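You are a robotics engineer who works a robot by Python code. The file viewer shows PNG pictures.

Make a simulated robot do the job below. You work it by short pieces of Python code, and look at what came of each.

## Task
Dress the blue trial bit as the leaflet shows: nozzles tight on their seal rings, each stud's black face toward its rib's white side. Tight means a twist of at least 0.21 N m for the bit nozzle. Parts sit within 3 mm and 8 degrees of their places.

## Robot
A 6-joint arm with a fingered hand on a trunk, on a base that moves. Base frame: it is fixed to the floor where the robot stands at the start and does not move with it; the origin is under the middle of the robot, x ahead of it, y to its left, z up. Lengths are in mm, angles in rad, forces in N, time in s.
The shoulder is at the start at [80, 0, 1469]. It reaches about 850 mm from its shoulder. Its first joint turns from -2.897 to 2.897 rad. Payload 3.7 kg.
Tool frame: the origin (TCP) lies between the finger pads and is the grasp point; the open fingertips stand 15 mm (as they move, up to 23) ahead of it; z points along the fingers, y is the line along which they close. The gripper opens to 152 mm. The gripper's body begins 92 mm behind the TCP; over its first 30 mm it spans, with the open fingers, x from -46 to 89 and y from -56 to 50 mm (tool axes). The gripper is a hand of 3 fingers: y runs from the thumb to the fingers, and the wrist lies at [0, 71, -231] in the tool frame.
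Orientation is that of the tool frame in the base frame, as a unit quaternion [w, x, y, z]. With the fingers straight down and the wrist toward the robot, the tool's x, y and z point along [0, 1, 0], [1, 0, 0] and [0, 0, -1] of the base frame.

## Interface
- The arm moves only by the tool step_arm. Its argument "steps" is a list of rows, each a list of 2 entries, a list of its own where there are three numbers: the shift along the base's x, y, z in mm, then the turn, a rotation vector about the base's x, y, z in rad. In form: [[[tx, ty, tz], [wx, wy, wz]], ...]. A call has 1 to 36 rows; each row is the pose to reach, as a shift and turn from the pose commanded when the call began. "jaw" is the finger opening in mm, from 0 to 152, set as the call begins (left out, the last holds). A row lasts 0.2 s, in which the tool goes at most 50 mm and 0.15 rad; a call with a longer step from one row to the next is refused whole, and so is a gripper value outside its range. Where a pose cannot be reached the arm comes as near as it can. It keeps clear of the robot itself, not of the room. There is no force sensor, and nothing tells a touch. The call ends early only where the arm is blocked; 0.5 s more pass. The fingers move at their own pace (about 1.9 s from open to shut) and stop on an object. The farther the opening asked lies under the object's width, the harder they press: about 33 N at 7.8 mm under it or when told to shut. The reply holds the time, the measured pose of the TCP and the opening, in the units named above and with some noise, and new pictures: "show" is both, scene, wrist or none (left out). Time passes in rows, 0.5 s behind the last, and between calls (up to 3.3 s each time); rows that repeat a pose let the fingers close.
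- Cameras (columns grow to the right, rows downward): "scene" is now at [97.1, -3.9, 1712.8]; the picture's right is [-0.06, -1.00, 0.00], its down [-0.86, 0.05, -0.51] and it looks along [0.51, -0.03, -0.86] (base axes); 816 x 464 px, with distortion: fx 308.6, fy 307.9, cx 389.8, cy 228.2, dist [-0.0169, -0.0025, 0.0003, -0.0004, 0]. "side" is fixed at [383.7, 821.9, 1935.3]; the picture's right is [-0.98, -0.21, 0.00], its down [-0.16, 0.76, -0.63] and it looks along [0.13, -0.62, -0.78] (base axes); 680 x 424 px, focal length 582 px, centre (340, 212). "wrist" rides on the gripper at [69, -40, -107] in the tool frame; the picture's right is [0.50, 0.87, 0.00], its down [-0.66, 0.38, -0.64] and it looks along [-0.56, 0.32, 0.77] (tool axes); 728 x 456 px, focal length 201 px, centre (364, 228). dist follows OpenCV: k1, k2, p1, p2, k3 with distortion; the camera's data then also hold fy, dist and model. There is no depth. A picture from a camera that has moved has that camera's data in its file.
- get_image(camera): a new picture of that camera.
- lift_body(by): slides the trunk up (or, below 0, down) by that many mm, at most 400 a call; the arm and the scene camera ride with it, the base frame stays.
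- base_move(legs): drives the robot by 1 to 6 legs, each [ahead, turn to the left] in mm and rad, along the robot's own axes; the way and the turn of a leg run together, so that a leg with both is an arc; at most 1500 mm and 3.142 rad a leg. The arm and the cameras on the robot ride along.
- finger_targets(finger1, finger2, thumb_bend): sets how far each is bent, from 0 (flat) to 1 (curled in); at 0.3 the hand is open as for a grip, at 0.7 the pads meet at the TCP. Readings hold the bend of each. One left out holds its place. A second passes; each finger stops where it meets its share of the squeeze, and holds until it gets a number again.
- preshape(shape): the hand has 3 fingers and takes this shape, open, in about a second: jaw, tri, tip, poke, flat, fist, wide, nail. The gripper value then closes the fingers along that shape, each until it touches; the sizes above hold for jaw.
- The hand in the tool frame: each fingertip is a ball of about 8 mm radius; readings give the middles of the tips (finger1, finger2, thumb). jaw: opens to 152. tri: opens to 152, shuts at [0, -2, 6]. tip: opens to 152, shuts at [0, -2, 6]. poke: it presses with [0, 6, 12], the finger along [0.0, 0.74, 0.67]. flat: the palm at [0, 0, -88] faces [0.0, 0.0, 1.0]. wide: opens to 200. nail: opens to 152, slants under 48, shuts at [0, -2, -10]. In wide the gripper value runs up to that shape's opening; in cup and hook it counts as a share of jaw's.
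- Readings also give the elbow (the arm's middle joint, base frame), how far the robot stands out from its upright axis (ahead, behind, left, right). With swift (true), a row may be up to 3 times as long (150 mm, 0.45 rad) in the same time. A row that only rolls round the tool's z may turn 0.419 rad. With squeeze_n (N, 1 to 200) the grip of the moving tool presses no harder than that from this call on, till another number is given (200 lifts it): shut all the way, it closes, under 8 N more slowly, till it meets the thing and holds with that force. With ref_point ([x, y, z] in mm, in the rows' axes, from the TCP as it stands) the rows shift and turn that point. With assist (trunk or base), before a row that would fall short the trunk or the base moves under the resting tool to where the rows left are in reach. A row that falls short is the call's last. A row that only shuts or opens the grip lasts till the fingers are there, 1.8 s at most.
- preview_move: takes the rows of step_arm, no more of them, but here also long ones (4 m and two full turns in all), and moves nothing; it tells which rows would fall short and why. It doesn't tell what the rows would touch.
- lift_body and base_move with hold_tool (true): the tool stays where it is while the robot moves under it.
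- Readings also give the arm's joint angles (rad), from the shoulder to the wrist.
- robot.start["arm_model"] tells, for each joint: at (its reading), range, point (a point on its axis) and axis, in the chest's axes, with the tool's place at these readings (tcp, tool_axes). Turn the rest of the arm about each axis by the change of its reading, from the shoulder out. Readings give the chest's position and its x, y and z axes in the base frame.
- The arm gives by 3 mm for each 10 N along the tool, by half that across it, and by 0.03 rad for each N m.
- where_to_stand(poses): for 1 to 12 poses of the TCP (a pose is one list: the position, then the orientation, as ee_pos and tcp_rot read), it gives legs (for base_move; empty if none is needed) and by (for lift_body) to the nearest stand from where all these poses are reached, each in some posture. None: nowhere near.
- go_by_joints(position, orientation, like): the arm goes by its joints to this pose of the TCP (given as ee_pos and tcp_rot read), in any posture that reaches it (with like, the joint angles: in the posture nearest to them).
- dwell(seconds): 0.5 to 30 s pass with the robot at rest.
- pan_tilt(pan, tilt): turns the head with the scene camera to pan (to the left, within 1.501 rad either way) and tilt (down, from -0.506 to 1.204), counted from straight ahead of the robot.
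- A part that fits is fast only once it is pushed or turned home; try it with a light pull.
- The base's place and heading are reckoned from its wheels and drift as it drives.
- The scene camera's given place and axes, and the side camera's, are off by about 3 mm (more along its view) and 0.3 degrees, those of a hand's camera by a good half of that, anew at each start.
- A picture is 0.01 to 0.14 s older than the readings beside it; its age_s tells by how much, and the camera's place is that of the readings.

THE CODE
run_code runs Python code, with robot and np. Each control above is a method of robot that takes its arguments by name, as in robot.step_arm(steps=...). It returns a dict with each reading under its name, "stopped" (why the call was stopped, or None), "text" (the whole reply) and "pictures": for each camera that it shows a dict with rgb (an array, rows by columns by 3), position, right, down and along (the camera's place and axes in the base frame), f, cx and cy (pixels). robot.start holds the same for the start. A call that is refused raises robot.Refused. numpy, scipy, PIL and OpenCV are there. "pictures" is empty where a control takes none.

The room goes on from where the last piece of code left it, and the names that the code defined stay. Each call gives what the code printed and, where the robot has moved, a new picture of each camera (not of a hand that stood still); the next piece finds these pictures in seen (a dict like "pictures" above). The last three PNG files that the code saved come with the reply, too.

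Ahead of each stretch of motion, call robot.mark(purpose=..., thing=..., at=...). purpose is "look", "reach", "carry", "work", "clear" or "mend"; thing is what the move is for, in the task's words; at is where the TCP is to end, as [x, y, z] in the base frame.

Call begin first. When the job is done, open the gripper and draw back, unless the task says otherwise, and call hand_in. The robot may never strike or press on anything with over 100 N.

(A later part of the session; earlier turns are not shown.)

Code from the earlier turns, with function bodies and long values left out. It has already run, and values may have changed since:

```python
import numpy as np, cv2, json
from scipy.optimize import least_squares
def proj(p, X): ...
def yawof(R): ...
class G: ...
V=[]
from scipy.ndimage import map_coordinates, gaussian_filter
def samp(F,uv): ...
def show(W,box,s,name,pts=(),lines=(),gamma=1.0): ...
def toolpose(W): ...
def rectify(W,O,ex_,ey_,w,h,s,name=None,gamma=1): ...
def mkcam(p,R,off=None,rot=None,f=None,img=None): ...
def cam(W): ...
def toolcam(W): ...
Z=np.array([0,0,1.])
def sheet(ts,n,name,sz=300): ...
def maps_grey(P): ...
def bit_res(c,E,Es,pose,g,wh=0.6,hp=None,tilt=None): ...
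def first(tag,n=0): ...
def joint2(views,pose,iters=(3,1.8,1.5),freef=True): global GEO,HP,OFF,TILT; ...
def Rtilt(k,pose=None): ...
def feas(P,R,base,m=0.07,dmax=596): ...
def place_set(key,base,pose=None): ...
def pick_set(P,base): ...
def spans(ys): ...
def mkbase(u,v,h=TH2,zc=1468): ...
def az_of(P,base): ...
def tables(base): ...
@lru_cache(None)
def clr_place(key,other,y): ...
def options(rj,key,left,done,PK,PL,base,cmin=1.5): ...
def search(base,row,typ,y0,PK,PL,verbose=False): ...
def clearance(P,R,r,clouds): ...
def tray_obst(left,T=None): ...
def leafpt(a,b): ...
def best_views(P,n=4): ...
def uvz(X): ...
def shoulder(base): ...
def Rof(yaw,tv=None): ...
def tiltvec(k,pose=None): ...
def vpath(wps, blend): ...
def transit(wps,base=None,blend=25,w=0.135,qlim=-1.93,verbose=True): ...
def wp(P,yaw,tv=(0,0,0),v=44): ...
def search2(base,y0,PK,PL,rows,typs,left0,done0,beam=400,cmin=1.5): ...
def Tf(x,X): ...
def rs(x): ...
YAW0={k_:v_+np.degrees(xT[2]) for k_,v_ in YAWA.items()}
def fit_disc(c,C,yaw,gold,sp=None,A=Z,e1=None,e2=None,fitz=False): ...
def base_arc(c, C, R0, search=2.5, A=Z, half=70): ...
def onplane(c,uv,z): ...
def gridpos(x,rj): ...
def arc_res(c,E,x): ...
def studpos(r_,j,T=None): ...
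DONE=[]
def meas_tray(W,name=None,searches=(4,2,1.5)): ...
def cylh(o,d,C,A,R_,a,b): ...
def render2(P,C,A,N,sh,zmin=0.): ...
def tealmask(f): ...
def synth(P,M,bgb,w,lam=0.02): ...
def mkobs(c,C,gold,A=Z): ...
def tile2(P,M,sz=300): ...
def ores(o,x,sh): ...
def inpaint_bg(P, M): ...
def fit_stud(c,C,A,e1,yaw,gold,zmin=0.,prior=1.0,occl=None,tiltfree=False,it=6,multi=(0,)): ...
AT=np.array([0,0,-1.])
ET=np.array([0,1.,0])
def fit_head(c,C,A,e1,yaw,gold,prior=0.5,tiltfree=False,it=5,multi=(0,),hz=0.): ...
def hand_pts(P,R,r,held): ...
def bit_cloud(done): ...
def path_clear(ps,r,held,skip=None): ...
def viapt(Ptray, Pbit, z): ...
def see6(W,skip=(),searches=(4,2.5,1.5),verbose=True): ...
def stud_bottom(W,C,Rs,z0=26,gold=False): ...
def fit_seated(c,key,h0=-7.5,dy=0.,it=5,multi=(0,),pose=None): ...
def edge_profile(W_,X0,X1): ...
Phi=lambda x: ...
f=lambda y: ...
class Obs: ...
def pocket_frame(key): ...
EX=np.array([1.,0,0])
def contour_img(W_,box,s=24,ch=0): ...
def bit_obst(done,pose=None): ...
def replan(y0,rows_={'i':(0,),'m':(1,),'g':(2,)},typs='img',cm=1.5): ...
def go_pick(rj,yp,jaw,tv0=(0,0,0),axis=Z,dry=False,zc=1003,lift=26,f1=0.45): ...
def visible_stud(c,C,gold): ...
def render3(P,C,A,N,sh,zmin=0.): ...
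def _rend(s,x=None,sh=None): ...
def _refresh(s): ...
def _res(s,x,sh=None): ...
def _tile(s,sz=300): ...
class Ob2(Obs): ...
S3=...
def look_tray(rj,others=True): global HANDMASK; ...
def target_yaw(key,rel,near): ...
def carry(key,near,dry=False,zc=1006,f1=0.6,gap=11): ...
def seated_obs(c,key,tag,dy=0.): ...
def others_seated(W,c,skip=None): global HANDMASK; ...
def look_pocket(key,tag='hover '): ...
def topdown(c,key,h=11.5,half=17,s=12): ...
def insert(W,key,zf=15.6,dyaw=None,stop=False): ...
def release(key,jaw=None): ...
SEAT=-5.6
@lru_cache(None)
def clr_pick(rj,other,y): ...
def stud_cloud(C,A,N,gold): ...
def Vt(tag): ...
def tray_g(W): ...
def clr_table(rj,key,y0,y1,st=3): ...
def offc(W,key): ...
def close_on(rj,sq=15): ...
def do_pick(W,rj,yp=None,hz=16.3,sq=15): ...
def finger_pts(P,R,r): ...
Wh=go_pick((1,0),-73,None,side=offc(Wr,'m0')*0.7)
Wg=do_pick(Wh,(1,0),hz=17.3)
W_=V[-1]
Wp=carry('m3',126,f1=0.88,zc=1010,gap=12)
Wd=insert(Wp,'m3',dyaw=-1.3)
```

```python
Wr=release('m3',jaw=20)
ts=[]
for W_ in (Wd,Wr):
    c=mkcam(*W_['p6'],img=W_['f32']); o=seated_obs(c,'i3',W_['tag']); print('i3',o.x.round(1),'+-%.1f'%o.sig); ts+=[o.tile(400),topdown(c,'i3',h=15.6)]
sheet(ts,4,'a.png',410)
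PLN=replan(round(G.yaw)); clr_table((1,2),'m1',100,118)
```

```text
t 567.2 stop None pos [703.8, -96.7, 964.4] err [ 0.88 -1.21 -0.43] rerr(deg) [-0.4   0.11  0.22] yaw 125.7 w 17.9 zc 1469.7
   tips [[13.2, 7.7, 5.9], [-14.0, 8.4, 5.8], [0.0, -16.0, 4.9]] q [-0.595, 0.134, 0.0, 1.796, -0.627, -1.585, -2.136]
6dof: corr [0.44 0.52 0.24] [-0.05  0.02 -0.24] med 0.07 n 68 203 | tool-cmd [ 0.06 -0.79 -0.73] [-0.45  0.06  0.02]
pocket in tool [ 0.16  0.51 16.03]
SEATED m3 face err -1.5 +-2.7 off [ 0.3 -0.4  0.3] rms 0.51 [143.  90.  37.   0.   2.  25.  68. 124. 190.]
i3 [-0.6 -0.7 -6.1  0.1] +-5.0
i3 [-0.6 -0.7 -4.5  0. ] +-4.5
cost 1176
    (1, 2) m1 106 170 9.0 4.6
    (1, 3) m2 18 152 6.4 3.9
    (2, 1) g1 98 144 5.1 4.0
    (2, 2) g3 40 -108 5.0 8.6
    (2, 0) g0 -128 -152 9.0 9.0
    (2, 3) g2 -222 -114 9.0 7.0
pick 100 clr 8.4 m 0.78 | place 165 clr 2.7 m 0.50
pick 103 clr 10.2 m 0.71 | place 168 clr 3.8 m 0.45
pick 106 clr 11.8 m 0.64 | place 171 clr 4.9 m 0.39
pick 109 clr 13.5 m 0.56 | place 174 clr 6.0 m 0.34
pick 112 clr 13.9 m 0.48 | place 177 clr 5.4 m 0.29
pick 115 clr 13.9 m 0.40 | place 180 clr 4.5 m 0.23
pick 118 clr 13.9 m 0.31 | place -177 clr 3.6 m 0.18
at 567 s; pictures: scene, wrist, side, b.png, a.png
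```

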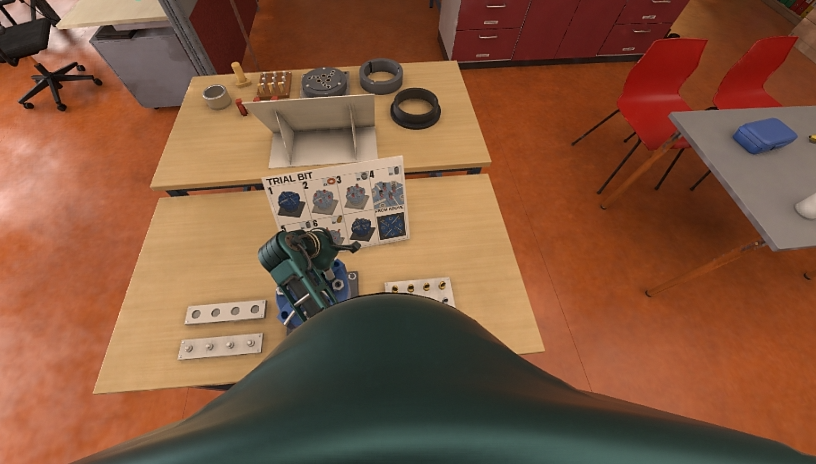

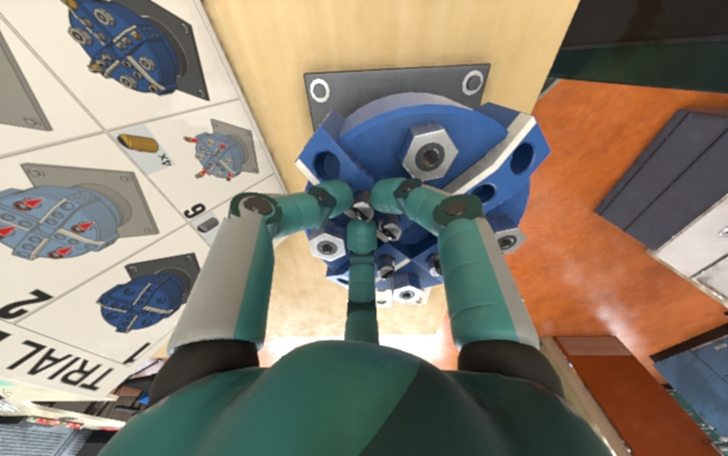

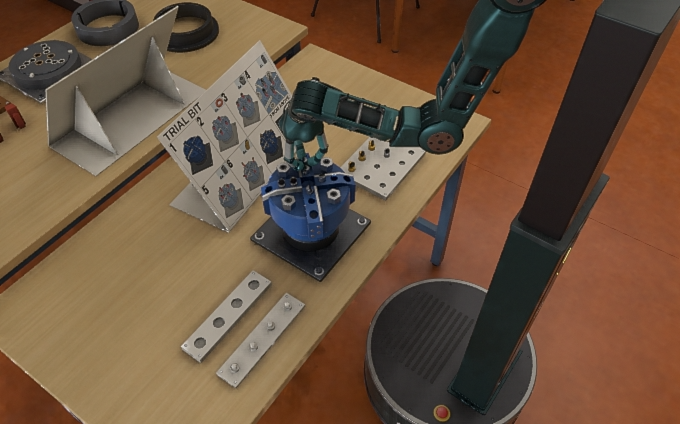

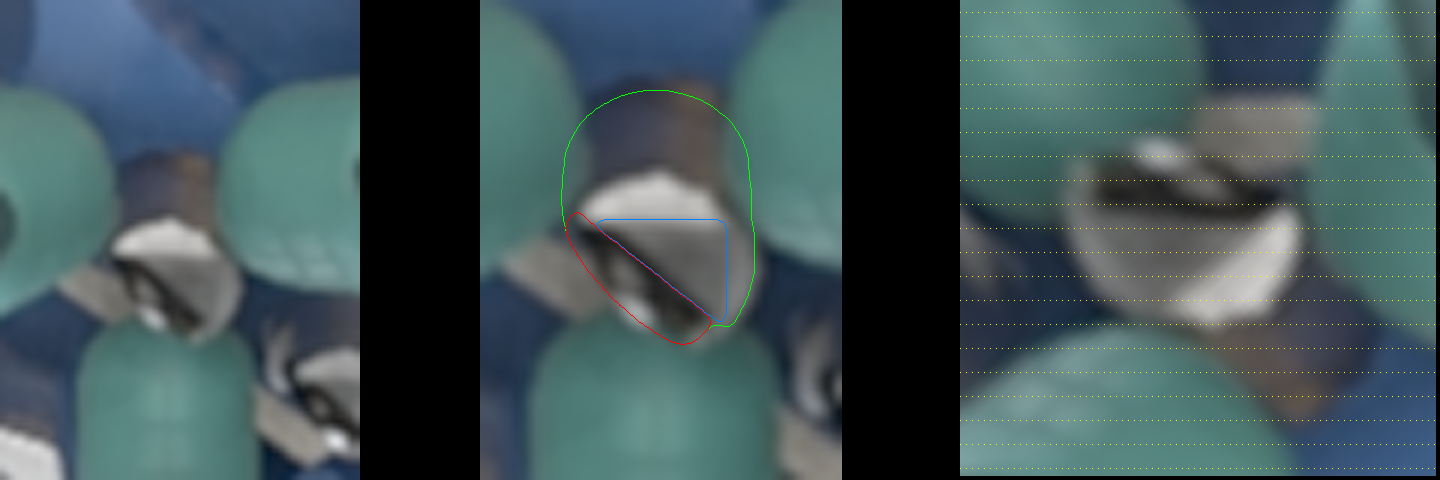

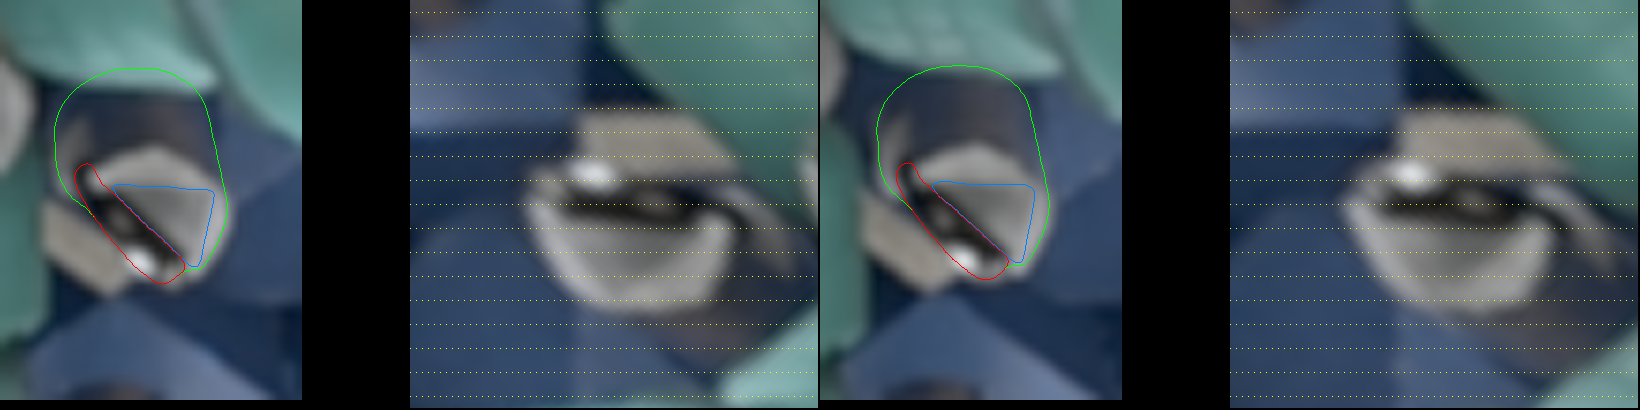

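```python
def junction(c,C,A,e1,yaw,gold,img=False):
    sh=S3['g' if gold else 's']; e2=np.cross(A,e1); h2=sh[7]; L=5.6 if gold else 4.6; y=np.radians(yaw); x0=-0.55; F=gaussian_filter(c['f32'][...,0 if gold else 1],0.3)
    for it in range(3):
        N=np.cos(y)*e1+np.sin(y)*e2; T=np.cross(A,N); ts_=np.linspace(-L,L,13); xs=np.arange(-1.8,1.81,0.05) if it==0 else np.arange(-1.0,1.01,0.05); out=[]; wt=[]
        for t in ts_:
            X=C+h2*A+t*T+(x0+xs)[:,None]*N; u=proj(c,X); d=u[-1]-u[0]; tt=proj(c,X[:1]+T)[0]-u[0]; n=np.array([tt[1],-tt[0]])/np.linalg.norm(tt); n*=np.sign(n@d)
            g=samp(F,u-0.6*n)-samp(F,u+0.6*n); i=np.argmax(g); m=(g>0.75*g[i])&(abs(xs-xs[i])<0.8); out.append(np.sum(xs[m]*g[m])/max(np.sum(g[m]),1e-6)); wt.append(max(g[i],0))
        out=np.array(out); s=least_squares(lambda v:(out-v[0]-v[1]*ts_),[0,0],loss='soft_l1',f_scale=0.1); x0+=s.x[0]; y-=np.arctan(s.x[1])
    return np.degrees(y),np.std(s.fun),np.median(wt)
for tag,lst in (('hover 03',[(0,3),(1,2),(1,3)]),('at 03',[(1,2),(1,3)]),('hover 11',[(1,1),(1,3),(2,0),(2,1),(2,2),(2,3)]),('hover 10',[(1,0)])):
    W_=Vt(tag)
    for rj in lst: print(tag,rj,np.round(junction(cam(W_),tray_g(W_)(rj),Z,EX,YAW0[rj],rj[0]==2),2),'model',YAW0[rj])
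def seated_report(keys,since=0,minel=30):
    for key in keys:
        C,A,e1=pocket_frame(key); i0=[i for i,W in enumerate(V) if W['tag'].startswith('released '+key)][-1]
        for W in V[max(i0,since):]:
            if 'p6' not in W: continue
            c=mkcam(*W['p6'],img=W['f32']); v=c['position']-C-15*A; v/=np.linalg.norm(v); az=np.degrees(np.arctan2(v@np.cross(A,e1),v@e1))
            if v@e1>0.12: continue
            u=proj(c,C+15.6*A+np.linspace(-5,5,5)[:,None]*np.cross(A,e1)-2*e1)
            if u.min()<5 or u[:,0].max()>722 or u[:,1].max()>450 or samp(tealmask(W['f32']).astype(np.float32),u).max()>0.5: continue
            print(key,W['tag'],'az %.0f el %.0f'%(az,np.degrees(np.arcsin(v@A))),np.round(junction(c,C+SEAT*A,A,e1,0,key[0]=='g'),2))
seated_report(DONE)
for tag in ('hover m3','deep m3','hover m0','deep m0','deep i0'):
    W_=Vt(tag); o=W_['o']; print(tag,'in hand',np.round(junction(toolcam(W_),o.pose()[0],AT,ET,o.x[2],False),2),'model %.1f'%o.x[2])
```

```text
hover 03 (0, 3) [126.58   0.09  54.05] model 122.5
hover 03 (1, 2) [139.29   0.16  70.86] model 138.3
hover 03 (1, 3) [160.49   0.17  72.27] model 159.5
at 03 (1, 2) [138.73   0.13  59.69] model 138.3
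at 03 (1, 3) [161.04   0.15  54.42] model 159.5
hover 11 (1, 1) [122.6    0.09  37.97] model 121.8
hover 11 (1, 3) [157.33   0.03  58.66] model 159.5
hover 11 (2, 0) [138.64   0.04  46.36] model 137.3
hover 11 (2, 1) [157.97   0.09  72.97] model 157.9
hover 11 (2, 2) [168.85   0.08  85.71] model 170.7
hover 11 (2, 3) [183.44   0.07  82.67] model 185
hover 10 (1, 0) [183.85   0.09  40.37] model 183.7
i1 released i3 az 127 el 43 [14.24  0.3  43.31]
i1 hover i0 az 152 el 48 [33.5   0.41 36.47]
i1 deep i0 az 152 el 42 [-2.22  0.21 27.65]
i1 released i0 az 152 el 42 [43.53  0.57 22.7 ]
i1 hover m0 az 137 el 43 [30.24  0.48 29.8 ]
i1 deep m0 az 137 el 38 [35.38  0.56 30.28]
i1 released m0 az 137 el 38 [35.63  0.57 22.36]
i3 deep m3 az -126 el 48 [-6.94  0.08 35.71]
i3 released m3 az -126 el 48 [-7.11  0.06 29.8 ]
i0 released i0 az -110 el 54 [ 0.2   0.17 45.15]
i0 deep m0 az -132 el 49 [ 0.97  0.06 40.15]
i0 released m0 az -133 el 49 [-0.91  0.06 39.48]
i0 hover m3 az 141 el 42 [ 1.06  0.14 39.29]
i0 deep m3 az 140 el 37 [ 3.13  0.12 39.98]
i0 released m3 az 140 el 37 [ 1.07  0.11 40.01]
m0 released m0 az -147 el 55 [-3.77  0.06 31.79]
m3 released m3 az -138 el 55 [-6.7   0.06 24.64]
hover m3 in hand [255.06   0.16  20.62] model 256.9
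deep m3 in hand [255.59   0.05  29.17] model 258.3
hover m0 in hand [264.62   0.03  23.59] model 264.7
deep m0 in hand [264.28   0.08  29.89] model 265.7
deep i0 in hand [226.97   0.09  44.25] model 228.9
at 567 s; pictures: none, as the robot has not moved
```

```python
YAW0.update({(1,2):138.6,(1,3):159.5,(2,0):137.8,(2,2):170,(2,3):184.5})
Wh=go_pick((1,2),108,None,side=offc(Wr,'m3')*0.7)
```

```text
rows 12 relief 0 margin 0.33 max dq 0.13 reach 491
clear [3, 4, 8, 27, 39, 50, 63, 79, 71, 43, 19, 12]
margin [0.41, 0.35, 0.33, 0.33, 0.39, 0.5, 0.58, 0.64, 0.61, 0.57, 0.57, 0.59]
t 570.1 stop None pos [539.8, -338.1, 818.3] err [-1.   -1.27 -0.4 ] rerr(deg) [-0.3   0.42  0.3 ] yaw 108.3 w 19.8 zc 1469.7
   tips [[15.6, 9.2, 5.7], [-15.1, 9.1, 5.6], [0.0, -18.2, 5.8]] q [0.319, -0.101, 0.0, 1.506, -0.457, -0.831, -2.412]
tray shift [ 0.11 -1.16 -0.85] rot -0.07 rms 0.24 [(0, 0), (0, 2), (0, 3), (1, 0), (1, 1), (1, 2), (1, 3), (2, 0), (2, 1), (2, 3)] | pose err [-0.58 -0.31 -2.3 ] | ee err [-1.   -1.27 -0.4 ]
   (1, 2) yaw 134.4 +-2.5 (was 139) off [0.4 0.2] rms 0.32
   (1, 3) yaw 155.0 +-2.0 (was 160) off [ 0.4 -0.2] rms 0.58
   (2, 1) yaw 154.5 +-1.9 (was 158) off [-0.6  0. ] rms 0.63
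   (2, 3) yaw 184.6 +-1.4 (was 184) off [0.2 0.2] rms 0.80
stud in tool [-0.63 -0.93 41.55]
at 570 s; pictures: scene, wrist, side, a.png
```

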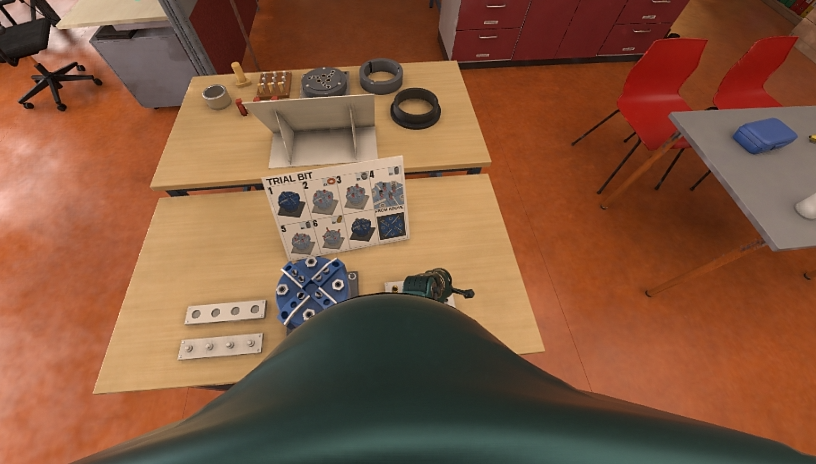

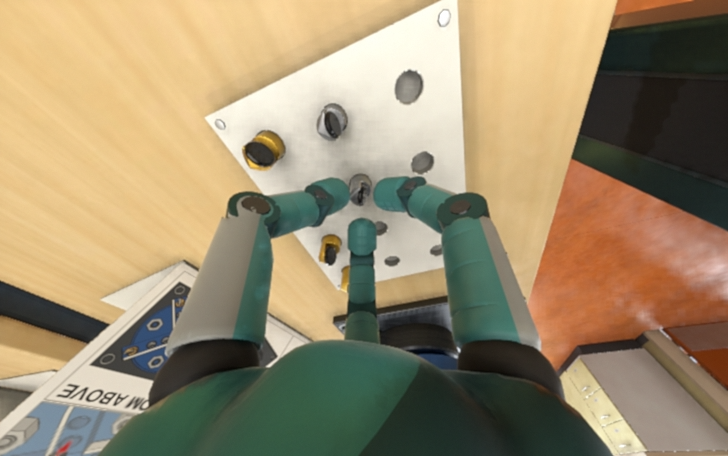

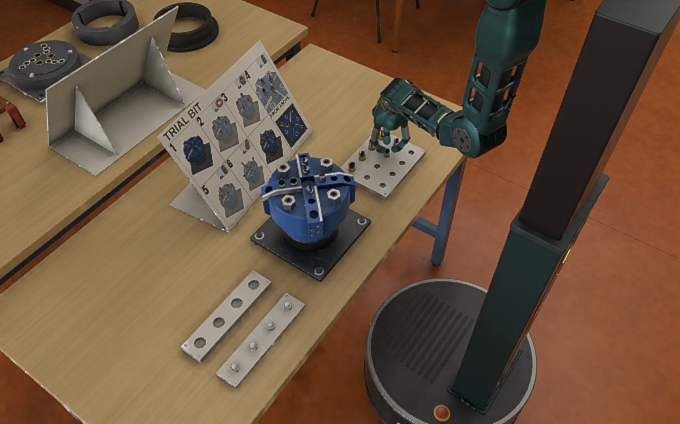

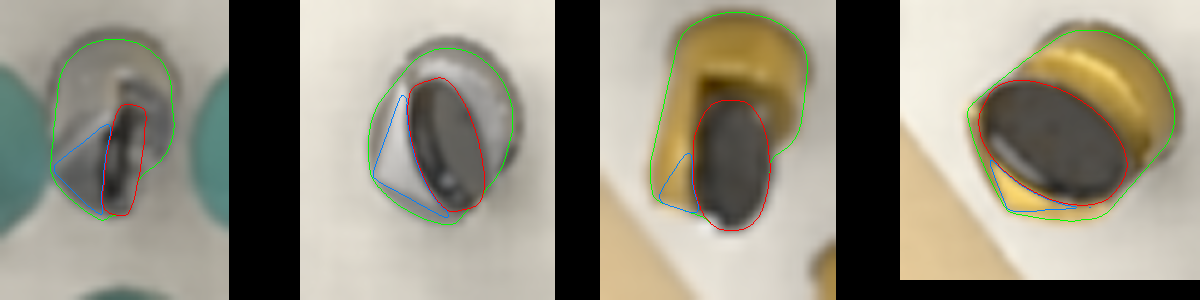

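```python
Wg=do_pick(Wh,(1,2))
if Wg is not None:
    h=G.held; print('junction',np.round(junction(toolcam(Wg),h['head'],AT,ET,30,False),2), 'before',np.round(junction(cam(V[-2]),tray_g(V[-2])((1,2)),Z,EX,138,False),2))
    h['rel']=YAW0[(1,2)]-yawof(toolpose(Wg)[1])-1.0; ps=carry('m1',172,dry=True,zc=1012,gap=12)
```

```text
arm offset [-0.54  0.86 -1.45] shift [  0.35  -0.19 -25.48]
tray shift [-0.2   0.51 -0.16] rot -0.09 rms 0.25 [(0, 2), (0, 3), (1, 0), (1, 1), (1, 2), (1, 3), (2, 1), (2, 3)] | pose err [ 0.75  0.17 -0.89] | ee err [ 0.65 -1.38 -0.92]
stud in tool [ 1.08  1.02 16.79]
t 572.2 stop None pos [543.1, -338.2, 791.9] err [ 1.95 -1.18 -1.32] rerr(deg) [-0.3   0.42  0.3 ] yaw 108.3 w 12.5 zc 1469.7
   tips [[11.7, 7.0, 6.2], [-11.4, 7.3, 5.5], [0.5, -13.4, 6.0]] q [0.318, -0.07, 0.0, 1.372, -0.508, -0.74, -2.342]
tray shift [ 0.1   0.73 -0.54] rot -0.10 rms 0.24 [(0, 2), (0, 3), (1, 0), (1, 1), (1, 3), (2, 1), (2, 3)] | pose err [ 0.21  0.92 -1.58] | ee err [ 1.95 -1.18 -1.32]
stud in tool [ 0.49  0.24 16.48]
in hand: face 27.6 +-2.6 (expected 30.2) head [ 0.15  1.01 16.48] rms 0.53
junction [14.48  0.42 25.67] before [137.85   0.27  28.31]
rows 15 relief 0 margin 0.25 max dq 0.17 reach 509
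yaw 108.0 -> 173.9 clear [15, 17, 26, 42, 60, 86, 72, 65, 57, 35, 27, 12, 13, 11, 6]
margin [0.65, 0.62, 0.56, 0.47, 0.4, 0.35, 0.3, 0.26, 0.25, 0.26, 0.3, 0.32, 0.32, 0.34, 0.34]
at 572 s; pictures: scene, wrist, side, b.png
```

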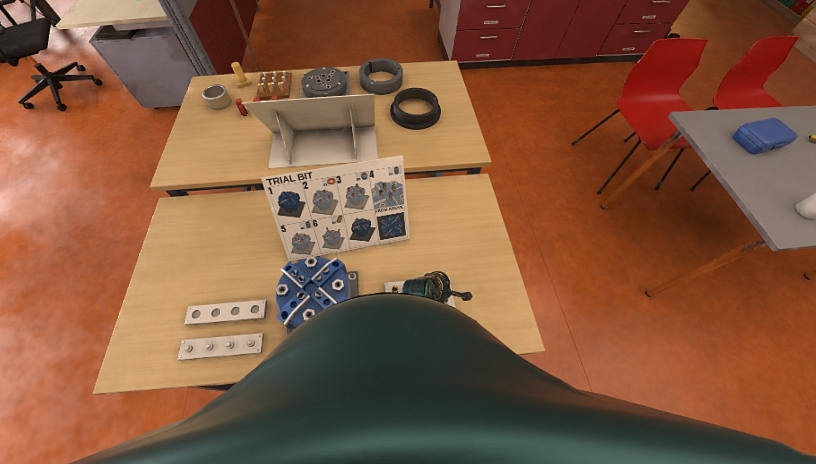

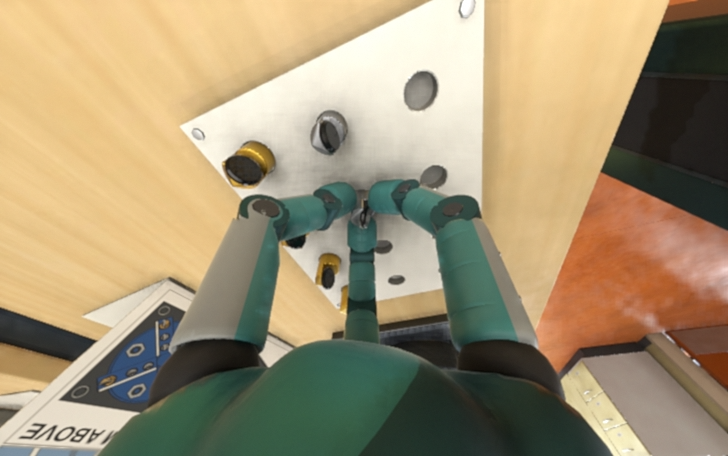

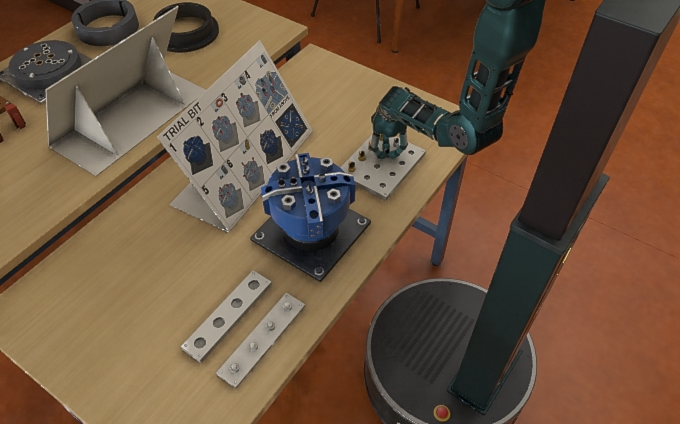

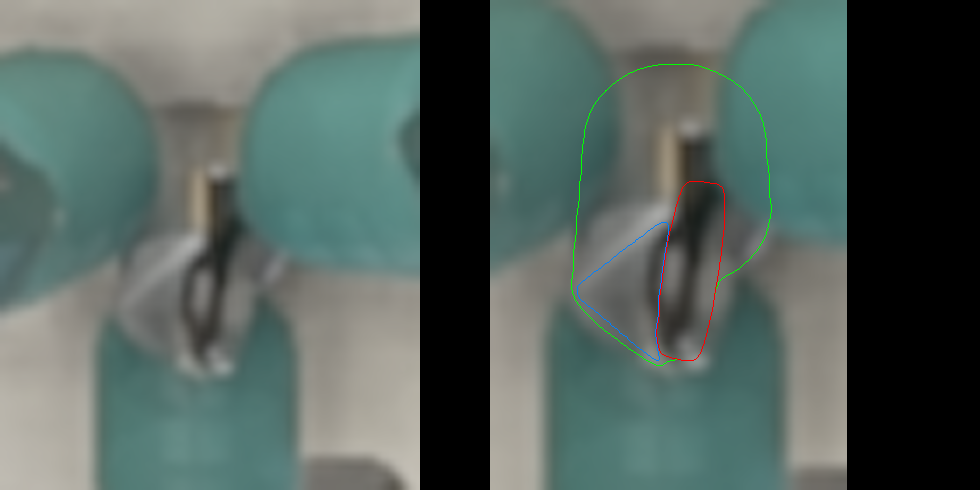

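```python
Wp=carry('m1',172,zc=1012,gap=12)
c=mkcam(*Wp['p6'],img=Wp['f32']); i_=len(V)-1
seated_report(DONE,since=i_)
sheet([topdown(c,k_,h=15.6,half=14,s=16) for k_ in ('i0','i1','i2','i3','m0','m3')],3,'b.png',448)
```

```text
rows 15 relief 0 margin 0.25 max dq 0.17 reach 509
yaw 108.0 -> 173.9 clear [15, 17, 26, 42, 60, 86, 72, 65, 57, 35, 27, 12, 13, 11, 6]
margin [0.65, 0.62, 0.56, 0.47, 0.4, 0.35, 0.3, 0.26, 0.25, 0.26, 0.3, 0.32, 0.32, 0.34, 0.34]
t 575.7 stop None pos [658.8, 11.8, 984.5] err [ 1.69  0.35 -1.36] rerr(deg) [-0.36 -0.63  0.14] yaw 174.1 w 12.9 zc 1469.7
   tips [[11.6, 7.4, 4.7], [-11.4, 7.3, 5.5], [-0.5, -12.5, 5.5]] q [-0.85, -0.007, 0.0, 2.049, -0.349, -1.421, -2.662]
6dof: corr [ 0.07 -0.5  -0.54] [-0.24  0.04 -0.21] med 0.08 n 81 499 | tool-cmd [-0.28  1.1  -1.55] [-0.51 -0.53  0.07]
pocket in tool [ 1.27  0.21 36.24] axis [ 0.01 -0.01 -1.  ]
in hand: face 31.2 +-3.3 (was 29.2) head [ 0.01  1.07 16.48] (was [ 0.15  1.01 16.48] ) rms 0.74 | face error 2.1
end of stud [24.1 25.  24.6 24.5 24.6 24.8 24.8] expected 24.7
   seated i2 face err 2.2 +-1.9 off [0.5 0.5 1.4] rms 0.90 view az 64 el 74
   seated i1 face err 1.7 +-2.2 off [-0.2  1.   1.5] rms 0.71 view az 90 el 70
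   seated i0 face err 2.4 +-2.6 off [-0.3  0.6  1.5] rms 1.13 view az 116 el 74
   seated m0 face err -3.6 +-2.1 off [-0.1  0.6  1. ] rms 1.03 view az 105 el 64
i1 hover m1 az 90 el 70 [ 4.14  0.28 47.43]
i0 hover m1 az 116 el 74 [ 1.55  0.11 62.38]
m0 hover m1 az 105 el 64 [-3.59  0.12 48.58]
at 576 s; pictures: scene, wrist, side, a.png, b.png
```

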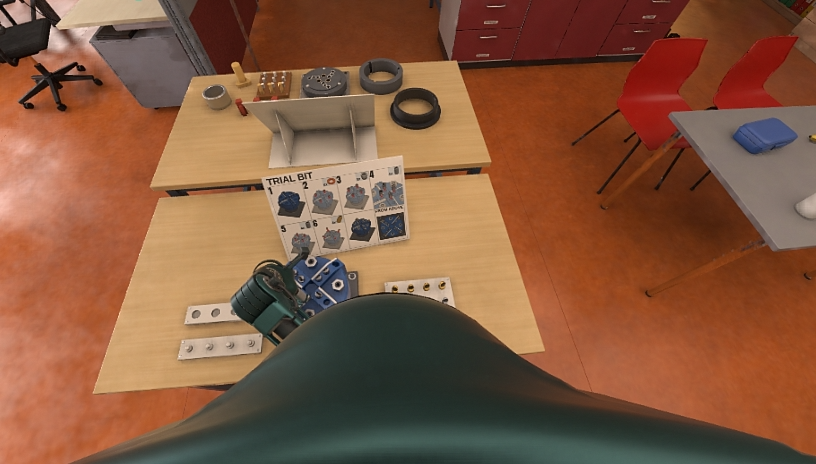

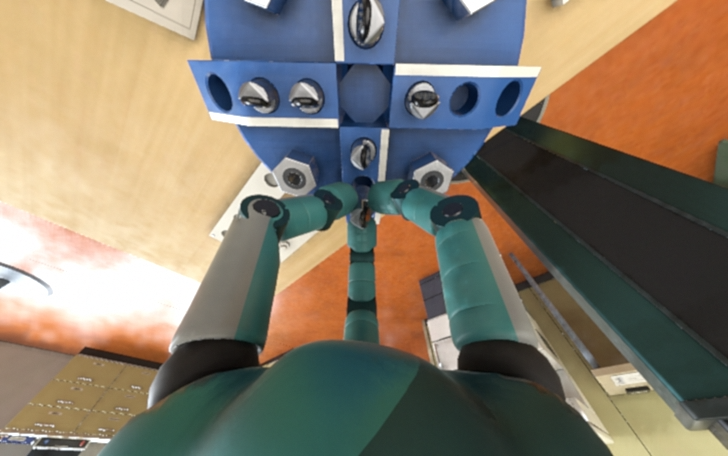

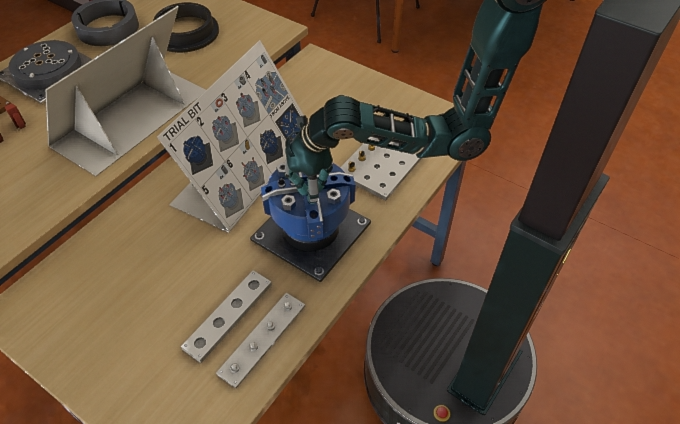

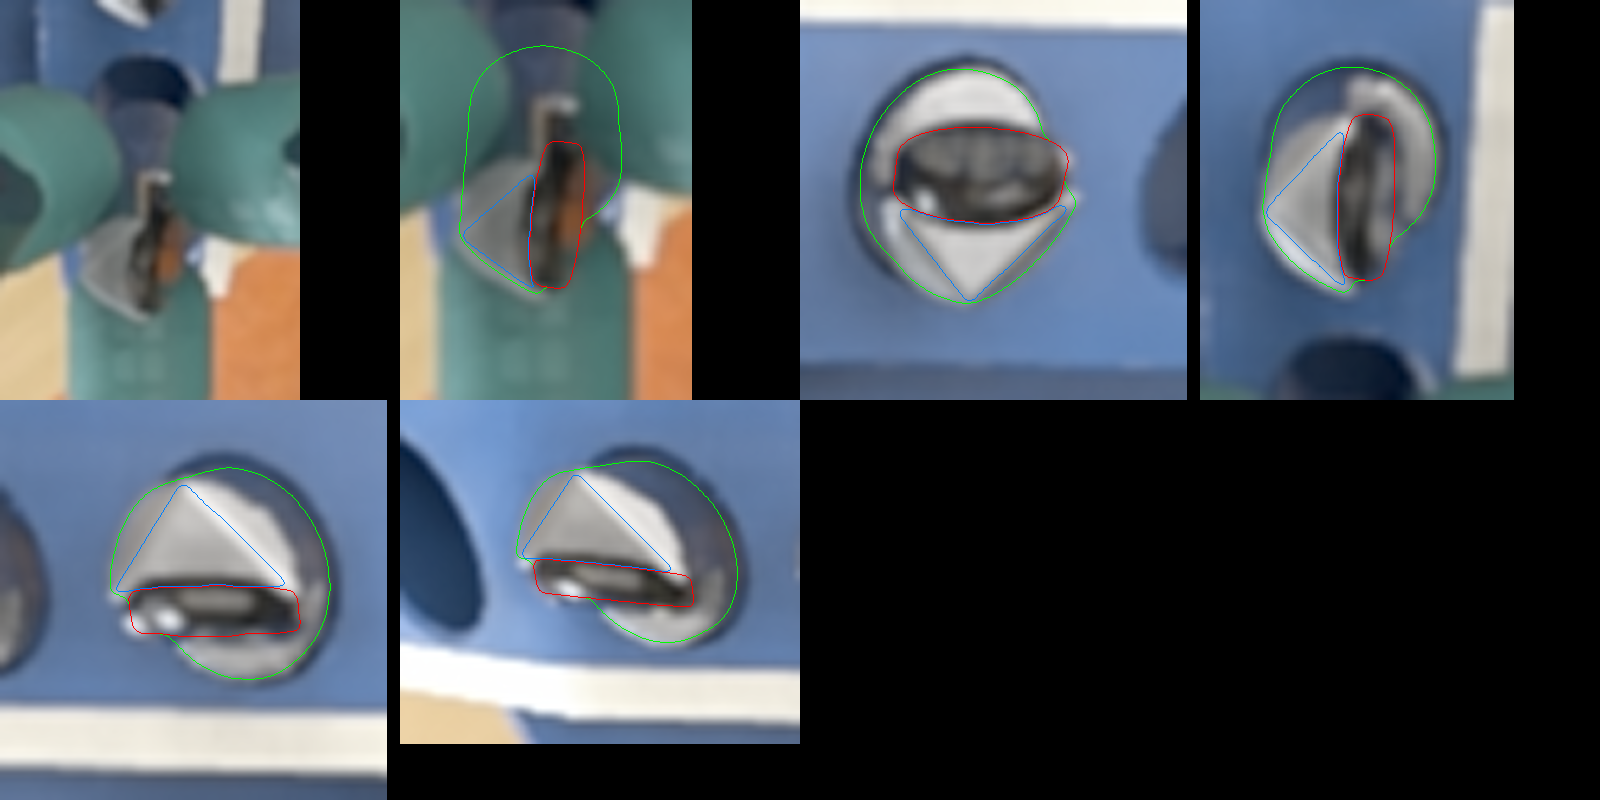

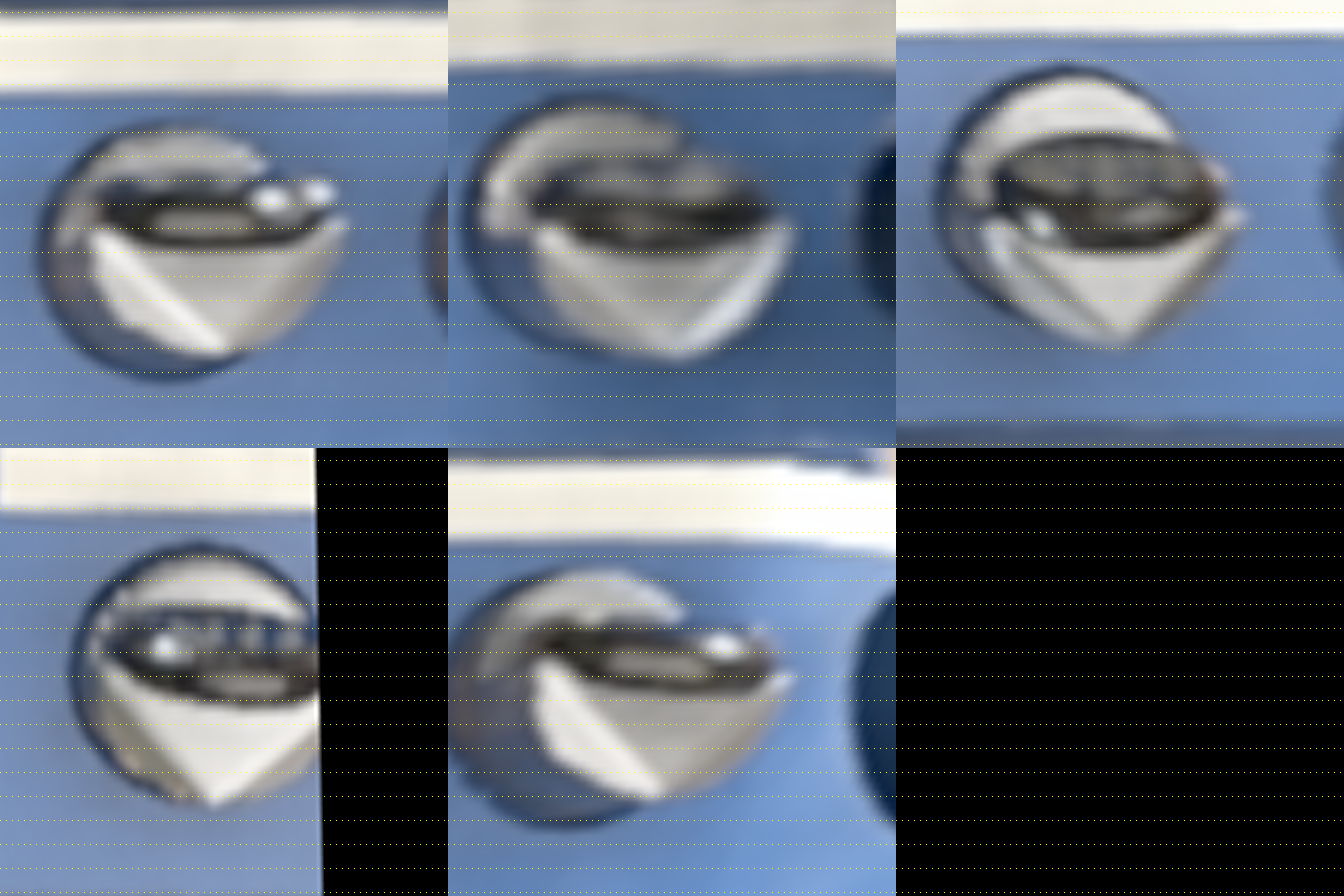

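```python
def tri_edges(c,C,A,e1,yaw,gold,verbose=False):
    # directions of the two long edges of the head's flat top; their bisector is the face direction
    sh=S3['g' if gold else 's']; e2=np.cross(A,e1); h2,ap,ww=sh[7:10]; F=gaussian_filter(c['f32'].mean(2),0.4); out=[]
    for sg in (1,-1):
        y=np.radians(yaw); N=np.cos(y)*e1+np.sin(y)*e2; T=np.cross(A,N); a=C+h2*A-ap*N; b=C+h2*A-1.0*N+sg*ww*T; d=(b-a)/np.linalg.norm(b-a); n=np.cross(A,d)
        ts_=np.linspace(1.5,np.linalg.norm(b-a)-2,12); xs=np.arange(-1.5,1.51,0.05); Gm=[]; tk=[]
        for t in ts_:
            u=proj(c,a+t*d+xs[:,None]*n)
            if u.min()<2 or u[:,0].max()>726 or u[:,1].max()>454: continue
            v=samp(F,u); Gm.append(np.gradient(gaussian_filter(v,3))); tk.append(t)
        Gm=np.array(Gm); tk=np.array(tk); best=(0,0,0)
        for an in np.arange(-14,14.1,0.25):
            s_=np.mean([np.interp(xs+np.tan(np.radians(an))*(t-tk.mean()),xs,g,left=0,right=0) for t,g in zip(tk,Gm)],0); i=np.argmax(abs(s_[10:-10]))+10
            if abs(s_[i])>best[0]: best=(abs(s_[i]),an,xs[i])
        out.append((round(yaw+best[1],1),round(best[0]*20),round(best[2],1),len(tk)))
    return out
for k_ in ('i0','i1','i2','i3','m0'):
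    C,A,e1=pocket_frame(k_); print(k_,tri_edges(c,C+SEAT*A,A,e1,0,False))
o=seated_obs(c,'i3','top',-4); print(o.x,o.sig,o.cs-o.cs.min())
C,A,e1=pocket_frame('i3'); a=rectify(c,C+15.6*A+12*e1+12*np.cross(A,e1),-np.cross(A,e1),-e1,24,24,30,gamma=0.75)
sheet([o.tile(720),a],2,'a.png',720)
```

```text
i0 [(np.float64(0.0), 60, np.float64(-0.4), 12), (np.float64(1.0), 26, np.float64(0.3), 12)]
i1 [(np.float64(0.0), 26, np.float64(1.0), 12), (np.float64(1.8), 61, np.float64(-1.0), 12)]
i2 [(np.float64(3.5), 54, np.float64(-0.6), 12), (np.float64(2.0), 66, np.float64(0.5), 12)]
i3 [(np.float64(-4.2), 85, np.float64(0.5), 12), (np.float64(-5.0), 95, np.float64(-0.5), 9)]
m0 [(np.float64(-2.8), 64, np.float64(-0.4), 12), (np.float64(-3.5), 20, np.float64(0.1), 12)]
[-0.33  0.34 -3.98  2.82] 1.7119282569933303 [1189.59  819.58  437.98  153.15    0.     49.04  265.02  592.1   936.16]
at 576 s; pictures: a.png
```

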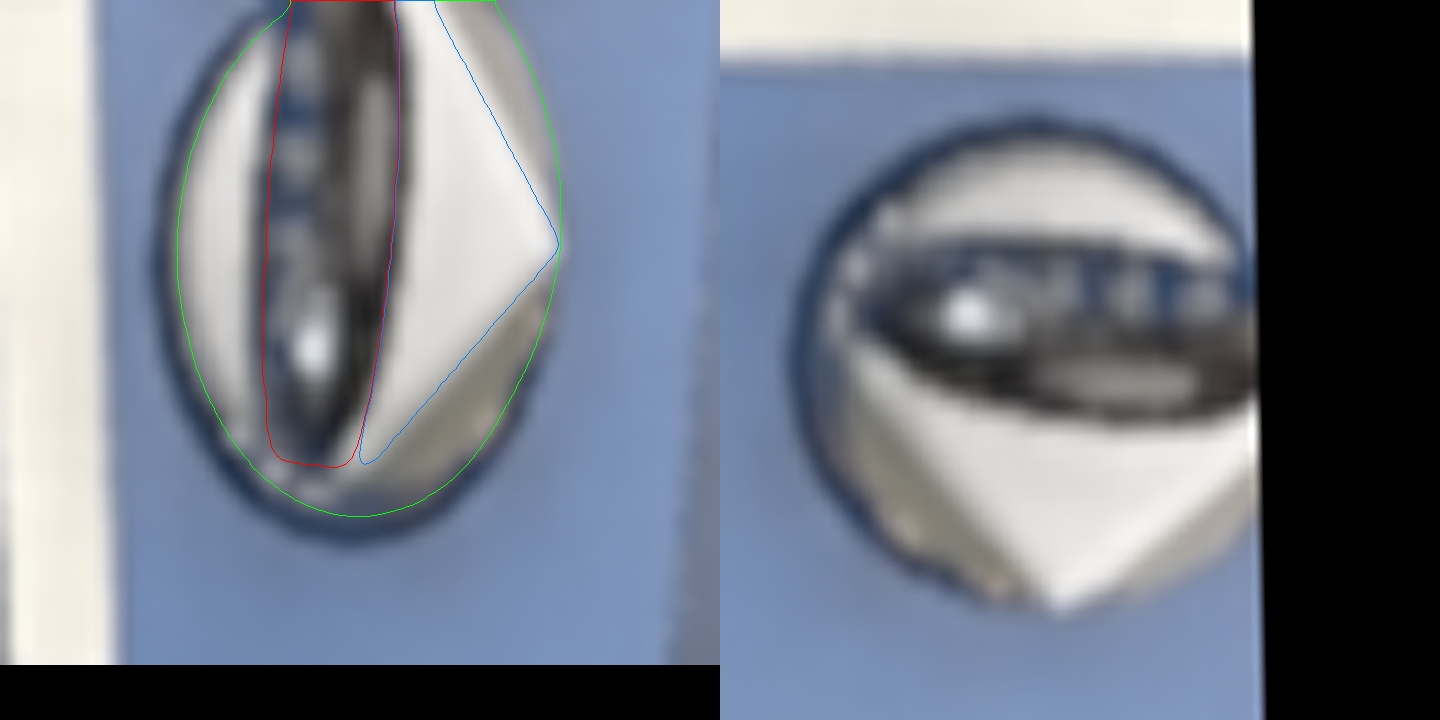

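```python
W_=Vt('released m3'); C,A,e1=pocket_frame('m3'); print('m3',tri_edges(mkcam(*W_['p6'],img=W_['f32']),C+SEAT*A,A,e1,0,False))
C,A,e1=pocket_frame('i3'); print('i3 same view',tri_edges(mkcam(*W_['p6'],img=W_['f32']),C+SEAT*A,A,e1,0,False))
print('held',tri_edges(toolcam(Wp),Wp['o'].pose()[0],AT,ET,30,False))
Wd=insert(Wp,'m1',dyaw=0)
print('held',tri_edges(toolcam(Wd),Wd['o'].pose()[0],AT,ET,30,False))
```

```text
m3 [(np.float64(2.2), 24, np.float64(1.0), 12), (np.float64(-9.8), 47, np.float64(0.4), 12)]
i3 same view [(np.float64(-4.5), 36, np.float64(1.0), 12), (np.float64(-4.0), 23, np.float64(-0.9), 12)]
held [(np.float64(25.5), 14, np.float64(-0.8), 12), (np.float64(37.2), 17, np.float64(0.1), 12)]
end [ 0.39  0.41 25.78] lateral [ 0.21 -0.43  0.  ] gap 10.4 turn 0.0
t 577.3 stop None pos [658.7, 9.7, 965.4] err [ 1.39 -1.33  0.17] rerr(deg) [-0.51 -0.46  0.22] yaw 174.2 w 13.2 zc 1469.7
   tips [[11.6, 7.4, 4.7], [-11.4, 7.3, 5.5], [-0.5, -12.5, 5.5]] q [-0.845, -0.028, 0.0, 1.995, -0.351, -1.349, -2.641]
6dof: corr [-0.9   0.83  0.15] [-0.08 -0.   -0.23] med 0.07 n 33 517 | tool-cmd [-0.5  -0.06 -0.28] [-0.51 -0.46  0.07]
pocket in tool [-0.16  0.16 16.87] axis [ 0.01 -0.01 -1.  ]
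in hand: face 30.8 +-3.5 (was 31.2) head [-0.    1.23 16.48] (was [ 0.01  1.07 16.48] ) rms 0.57 | face error 1.7
   seated i2 face err 1.5 +-1.7 off [0.6 0.5 1.2] rms 0.88 view az 61 el 72
   seated i0 face err 2.6 +-2.4 off [-0.1  0.3  0.2] rms 1.16 view az 118 el 71
   seated m0 face err -7.3 +-1.7 off [0.  0.2 0. ] rms 1.01 view az 106 el 60
held [(np.float64(24.5), 13, np.float64(-0.8), 12), (np.float64(30.0), 8, np.float64(-0.2), 12)]
at 577 s; pictures: scene, wrist, side, a.png
```

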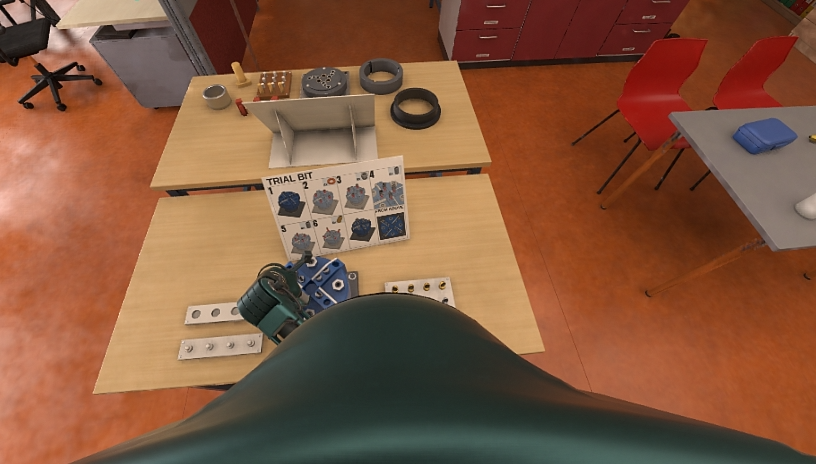

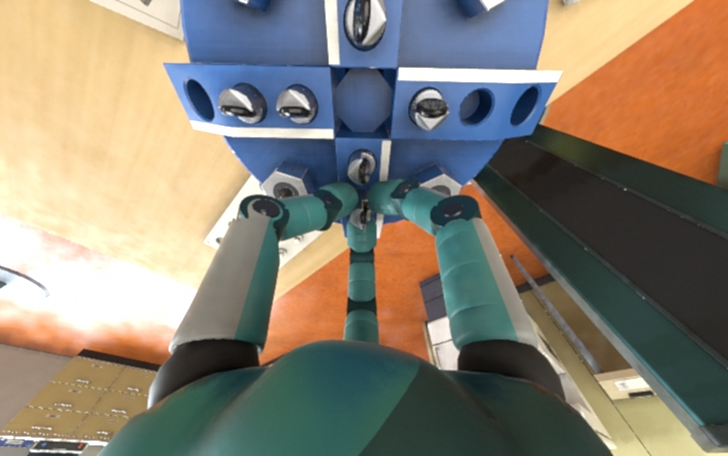

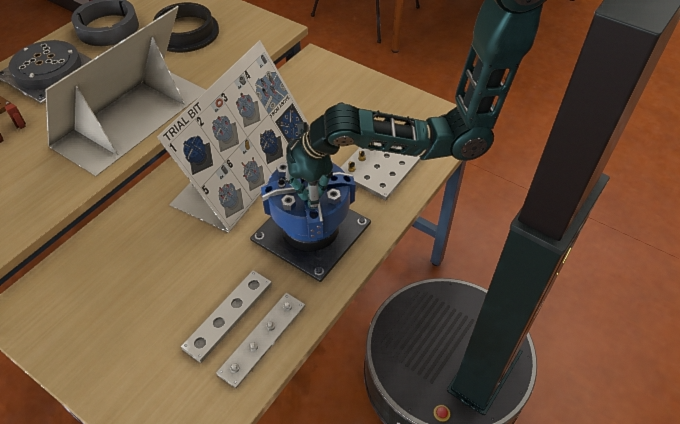

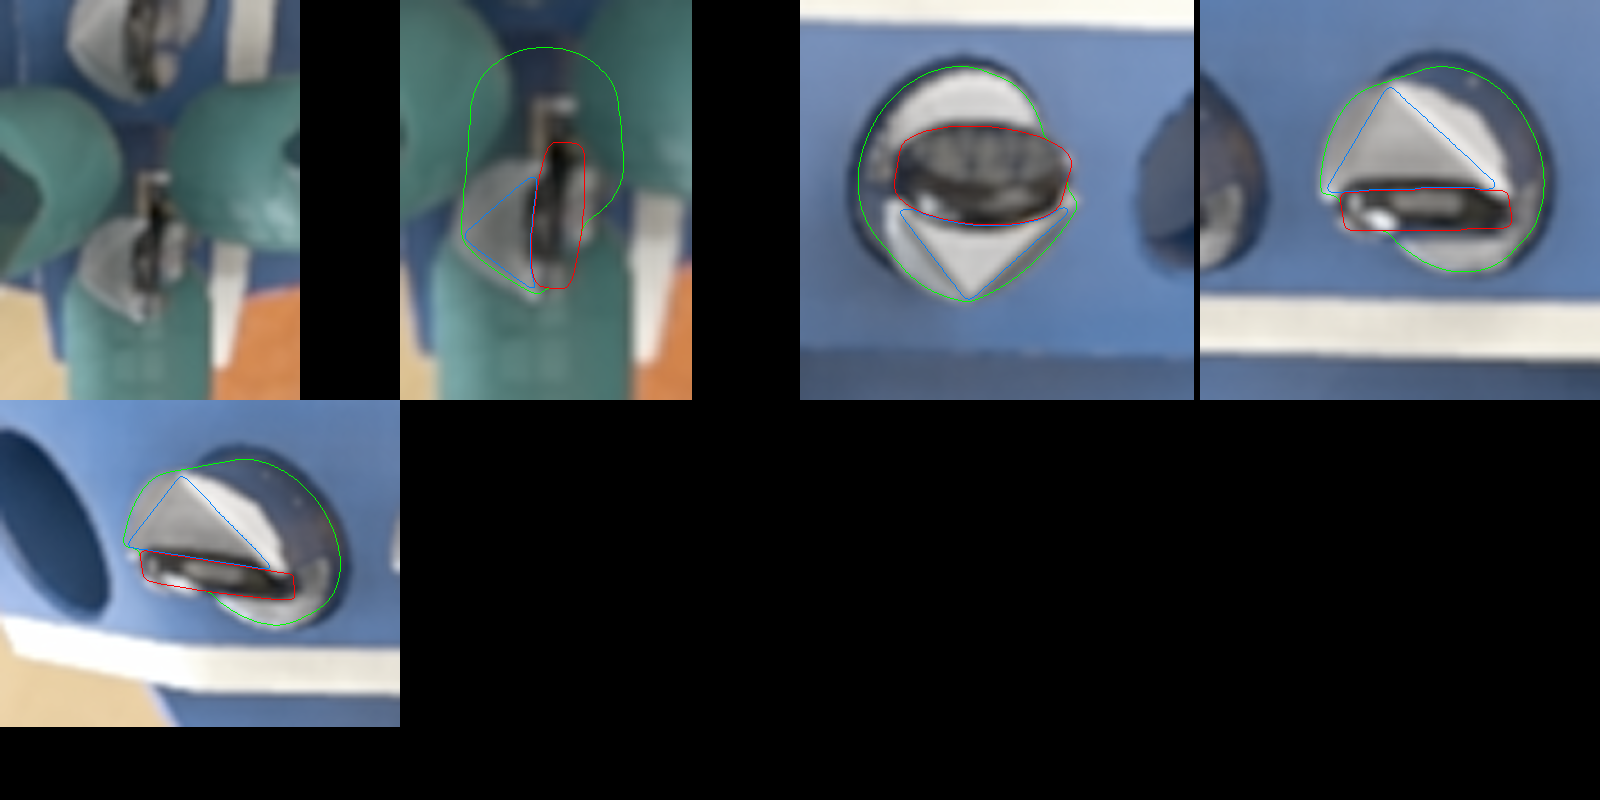

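```python
Wr=release('m1',jaw=20)
ts=[]
for W_ in (Wp,Wd,Wr):
    c=mkcam(*W_['p6'],img=W_['f32'])
    for k_ in ('m0','i0','i3','i2','i1'):
        C,A,e1=pocket_frame(k_); print(W_['tag'],k_,[(float(a),b) for a,b,_,_ in tri_edges(c,C+SEAT*A,A,e1,0,False)],np.round(junction(c,C+SEAT*A,A,e1,0,False),2) if k_[1]=='0' else '')
    ts.append(topdown(c,'m0',h=15.6,half=14,s=18))
sheet(ts,3,'a.png',504)
```

```text
t 578.3 stop None pos [658.2, 9.6, 965.0] err [ 0.89 -1.43 -0.23] rerr(deg) [-0.51 -0.46  0.22] yaw 174.2 w 20.2 zc 1469.7
   tips [[13.8, 8.7, 4.3], [-14.1, 8.6, 4.9], [-0.3, -15.1, 4.9]] q [-0.845, -0.028, 0.0, 1.993, -0.351, -1.349, -2.641]
6dof: corr [-0.88  0.8   0.16] [-0.03  0.01 -0.22] med 0.07 n 32 518 | tool-cmd [-0.97 -0.23 -0.77] [-0.48 -0.41  0.09]
pocket in tool [-0.38 -0.32 16.38]
SEATED m1 face err 5.8 +-3.3 off [-0.1  0.4 -0. ] rms 0.43 [185. 115.  58.  18.   2.   0.  12.  40.  81.]
hover m1 m0 [(-2.8, 64), (-3.5, 20)] [-3.59  0.12 48.58]
hover m1 i0 [(0.0, 60), (1.0, 26)] [ 1.55  0.11 62.38]
hover m1 i3 [(-4.2, 85), (-5.0, 95)] 
hover m1 i2 [(3.5, 54), (2.0, 66)] 
hover m1 i1 [(0.0, 26), (1.8, 61)] 
deep m1 m0 [(-3.2, 71), (0.0, 14)] [-4.13  0.08 45.4 ]
deep m1 i0 [(1.2, 65), (-14.0, 20)] [ 1.12  0.08 55.4 ]
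deep m1 i3 [(-3.8, 90), (-5.0, 110)] 
deep m1 i2 [(3.0, 73), (3.2, 77)] 
deep m1 i1 [(-7.0, 27), (2.0, 30)] 
released m1 m0 [(-2.8, 71), (-2.8, 20)] [-4.15  0.15 43.2 ]
released m1 i0 [(1.5, 67), (1.8, 27)] [ 1.3   0.12 56.79]
released m1 i3 [(-3.8, 90), (-6.5, 107)] 
released m1 i2 [(3.5, 67), (2.0, 77)] 
released m1 i1 [(-7.2, 27), (2.8, 31)]
at 578 s; pictures: scene, wrist, side, b.png, a.png
```

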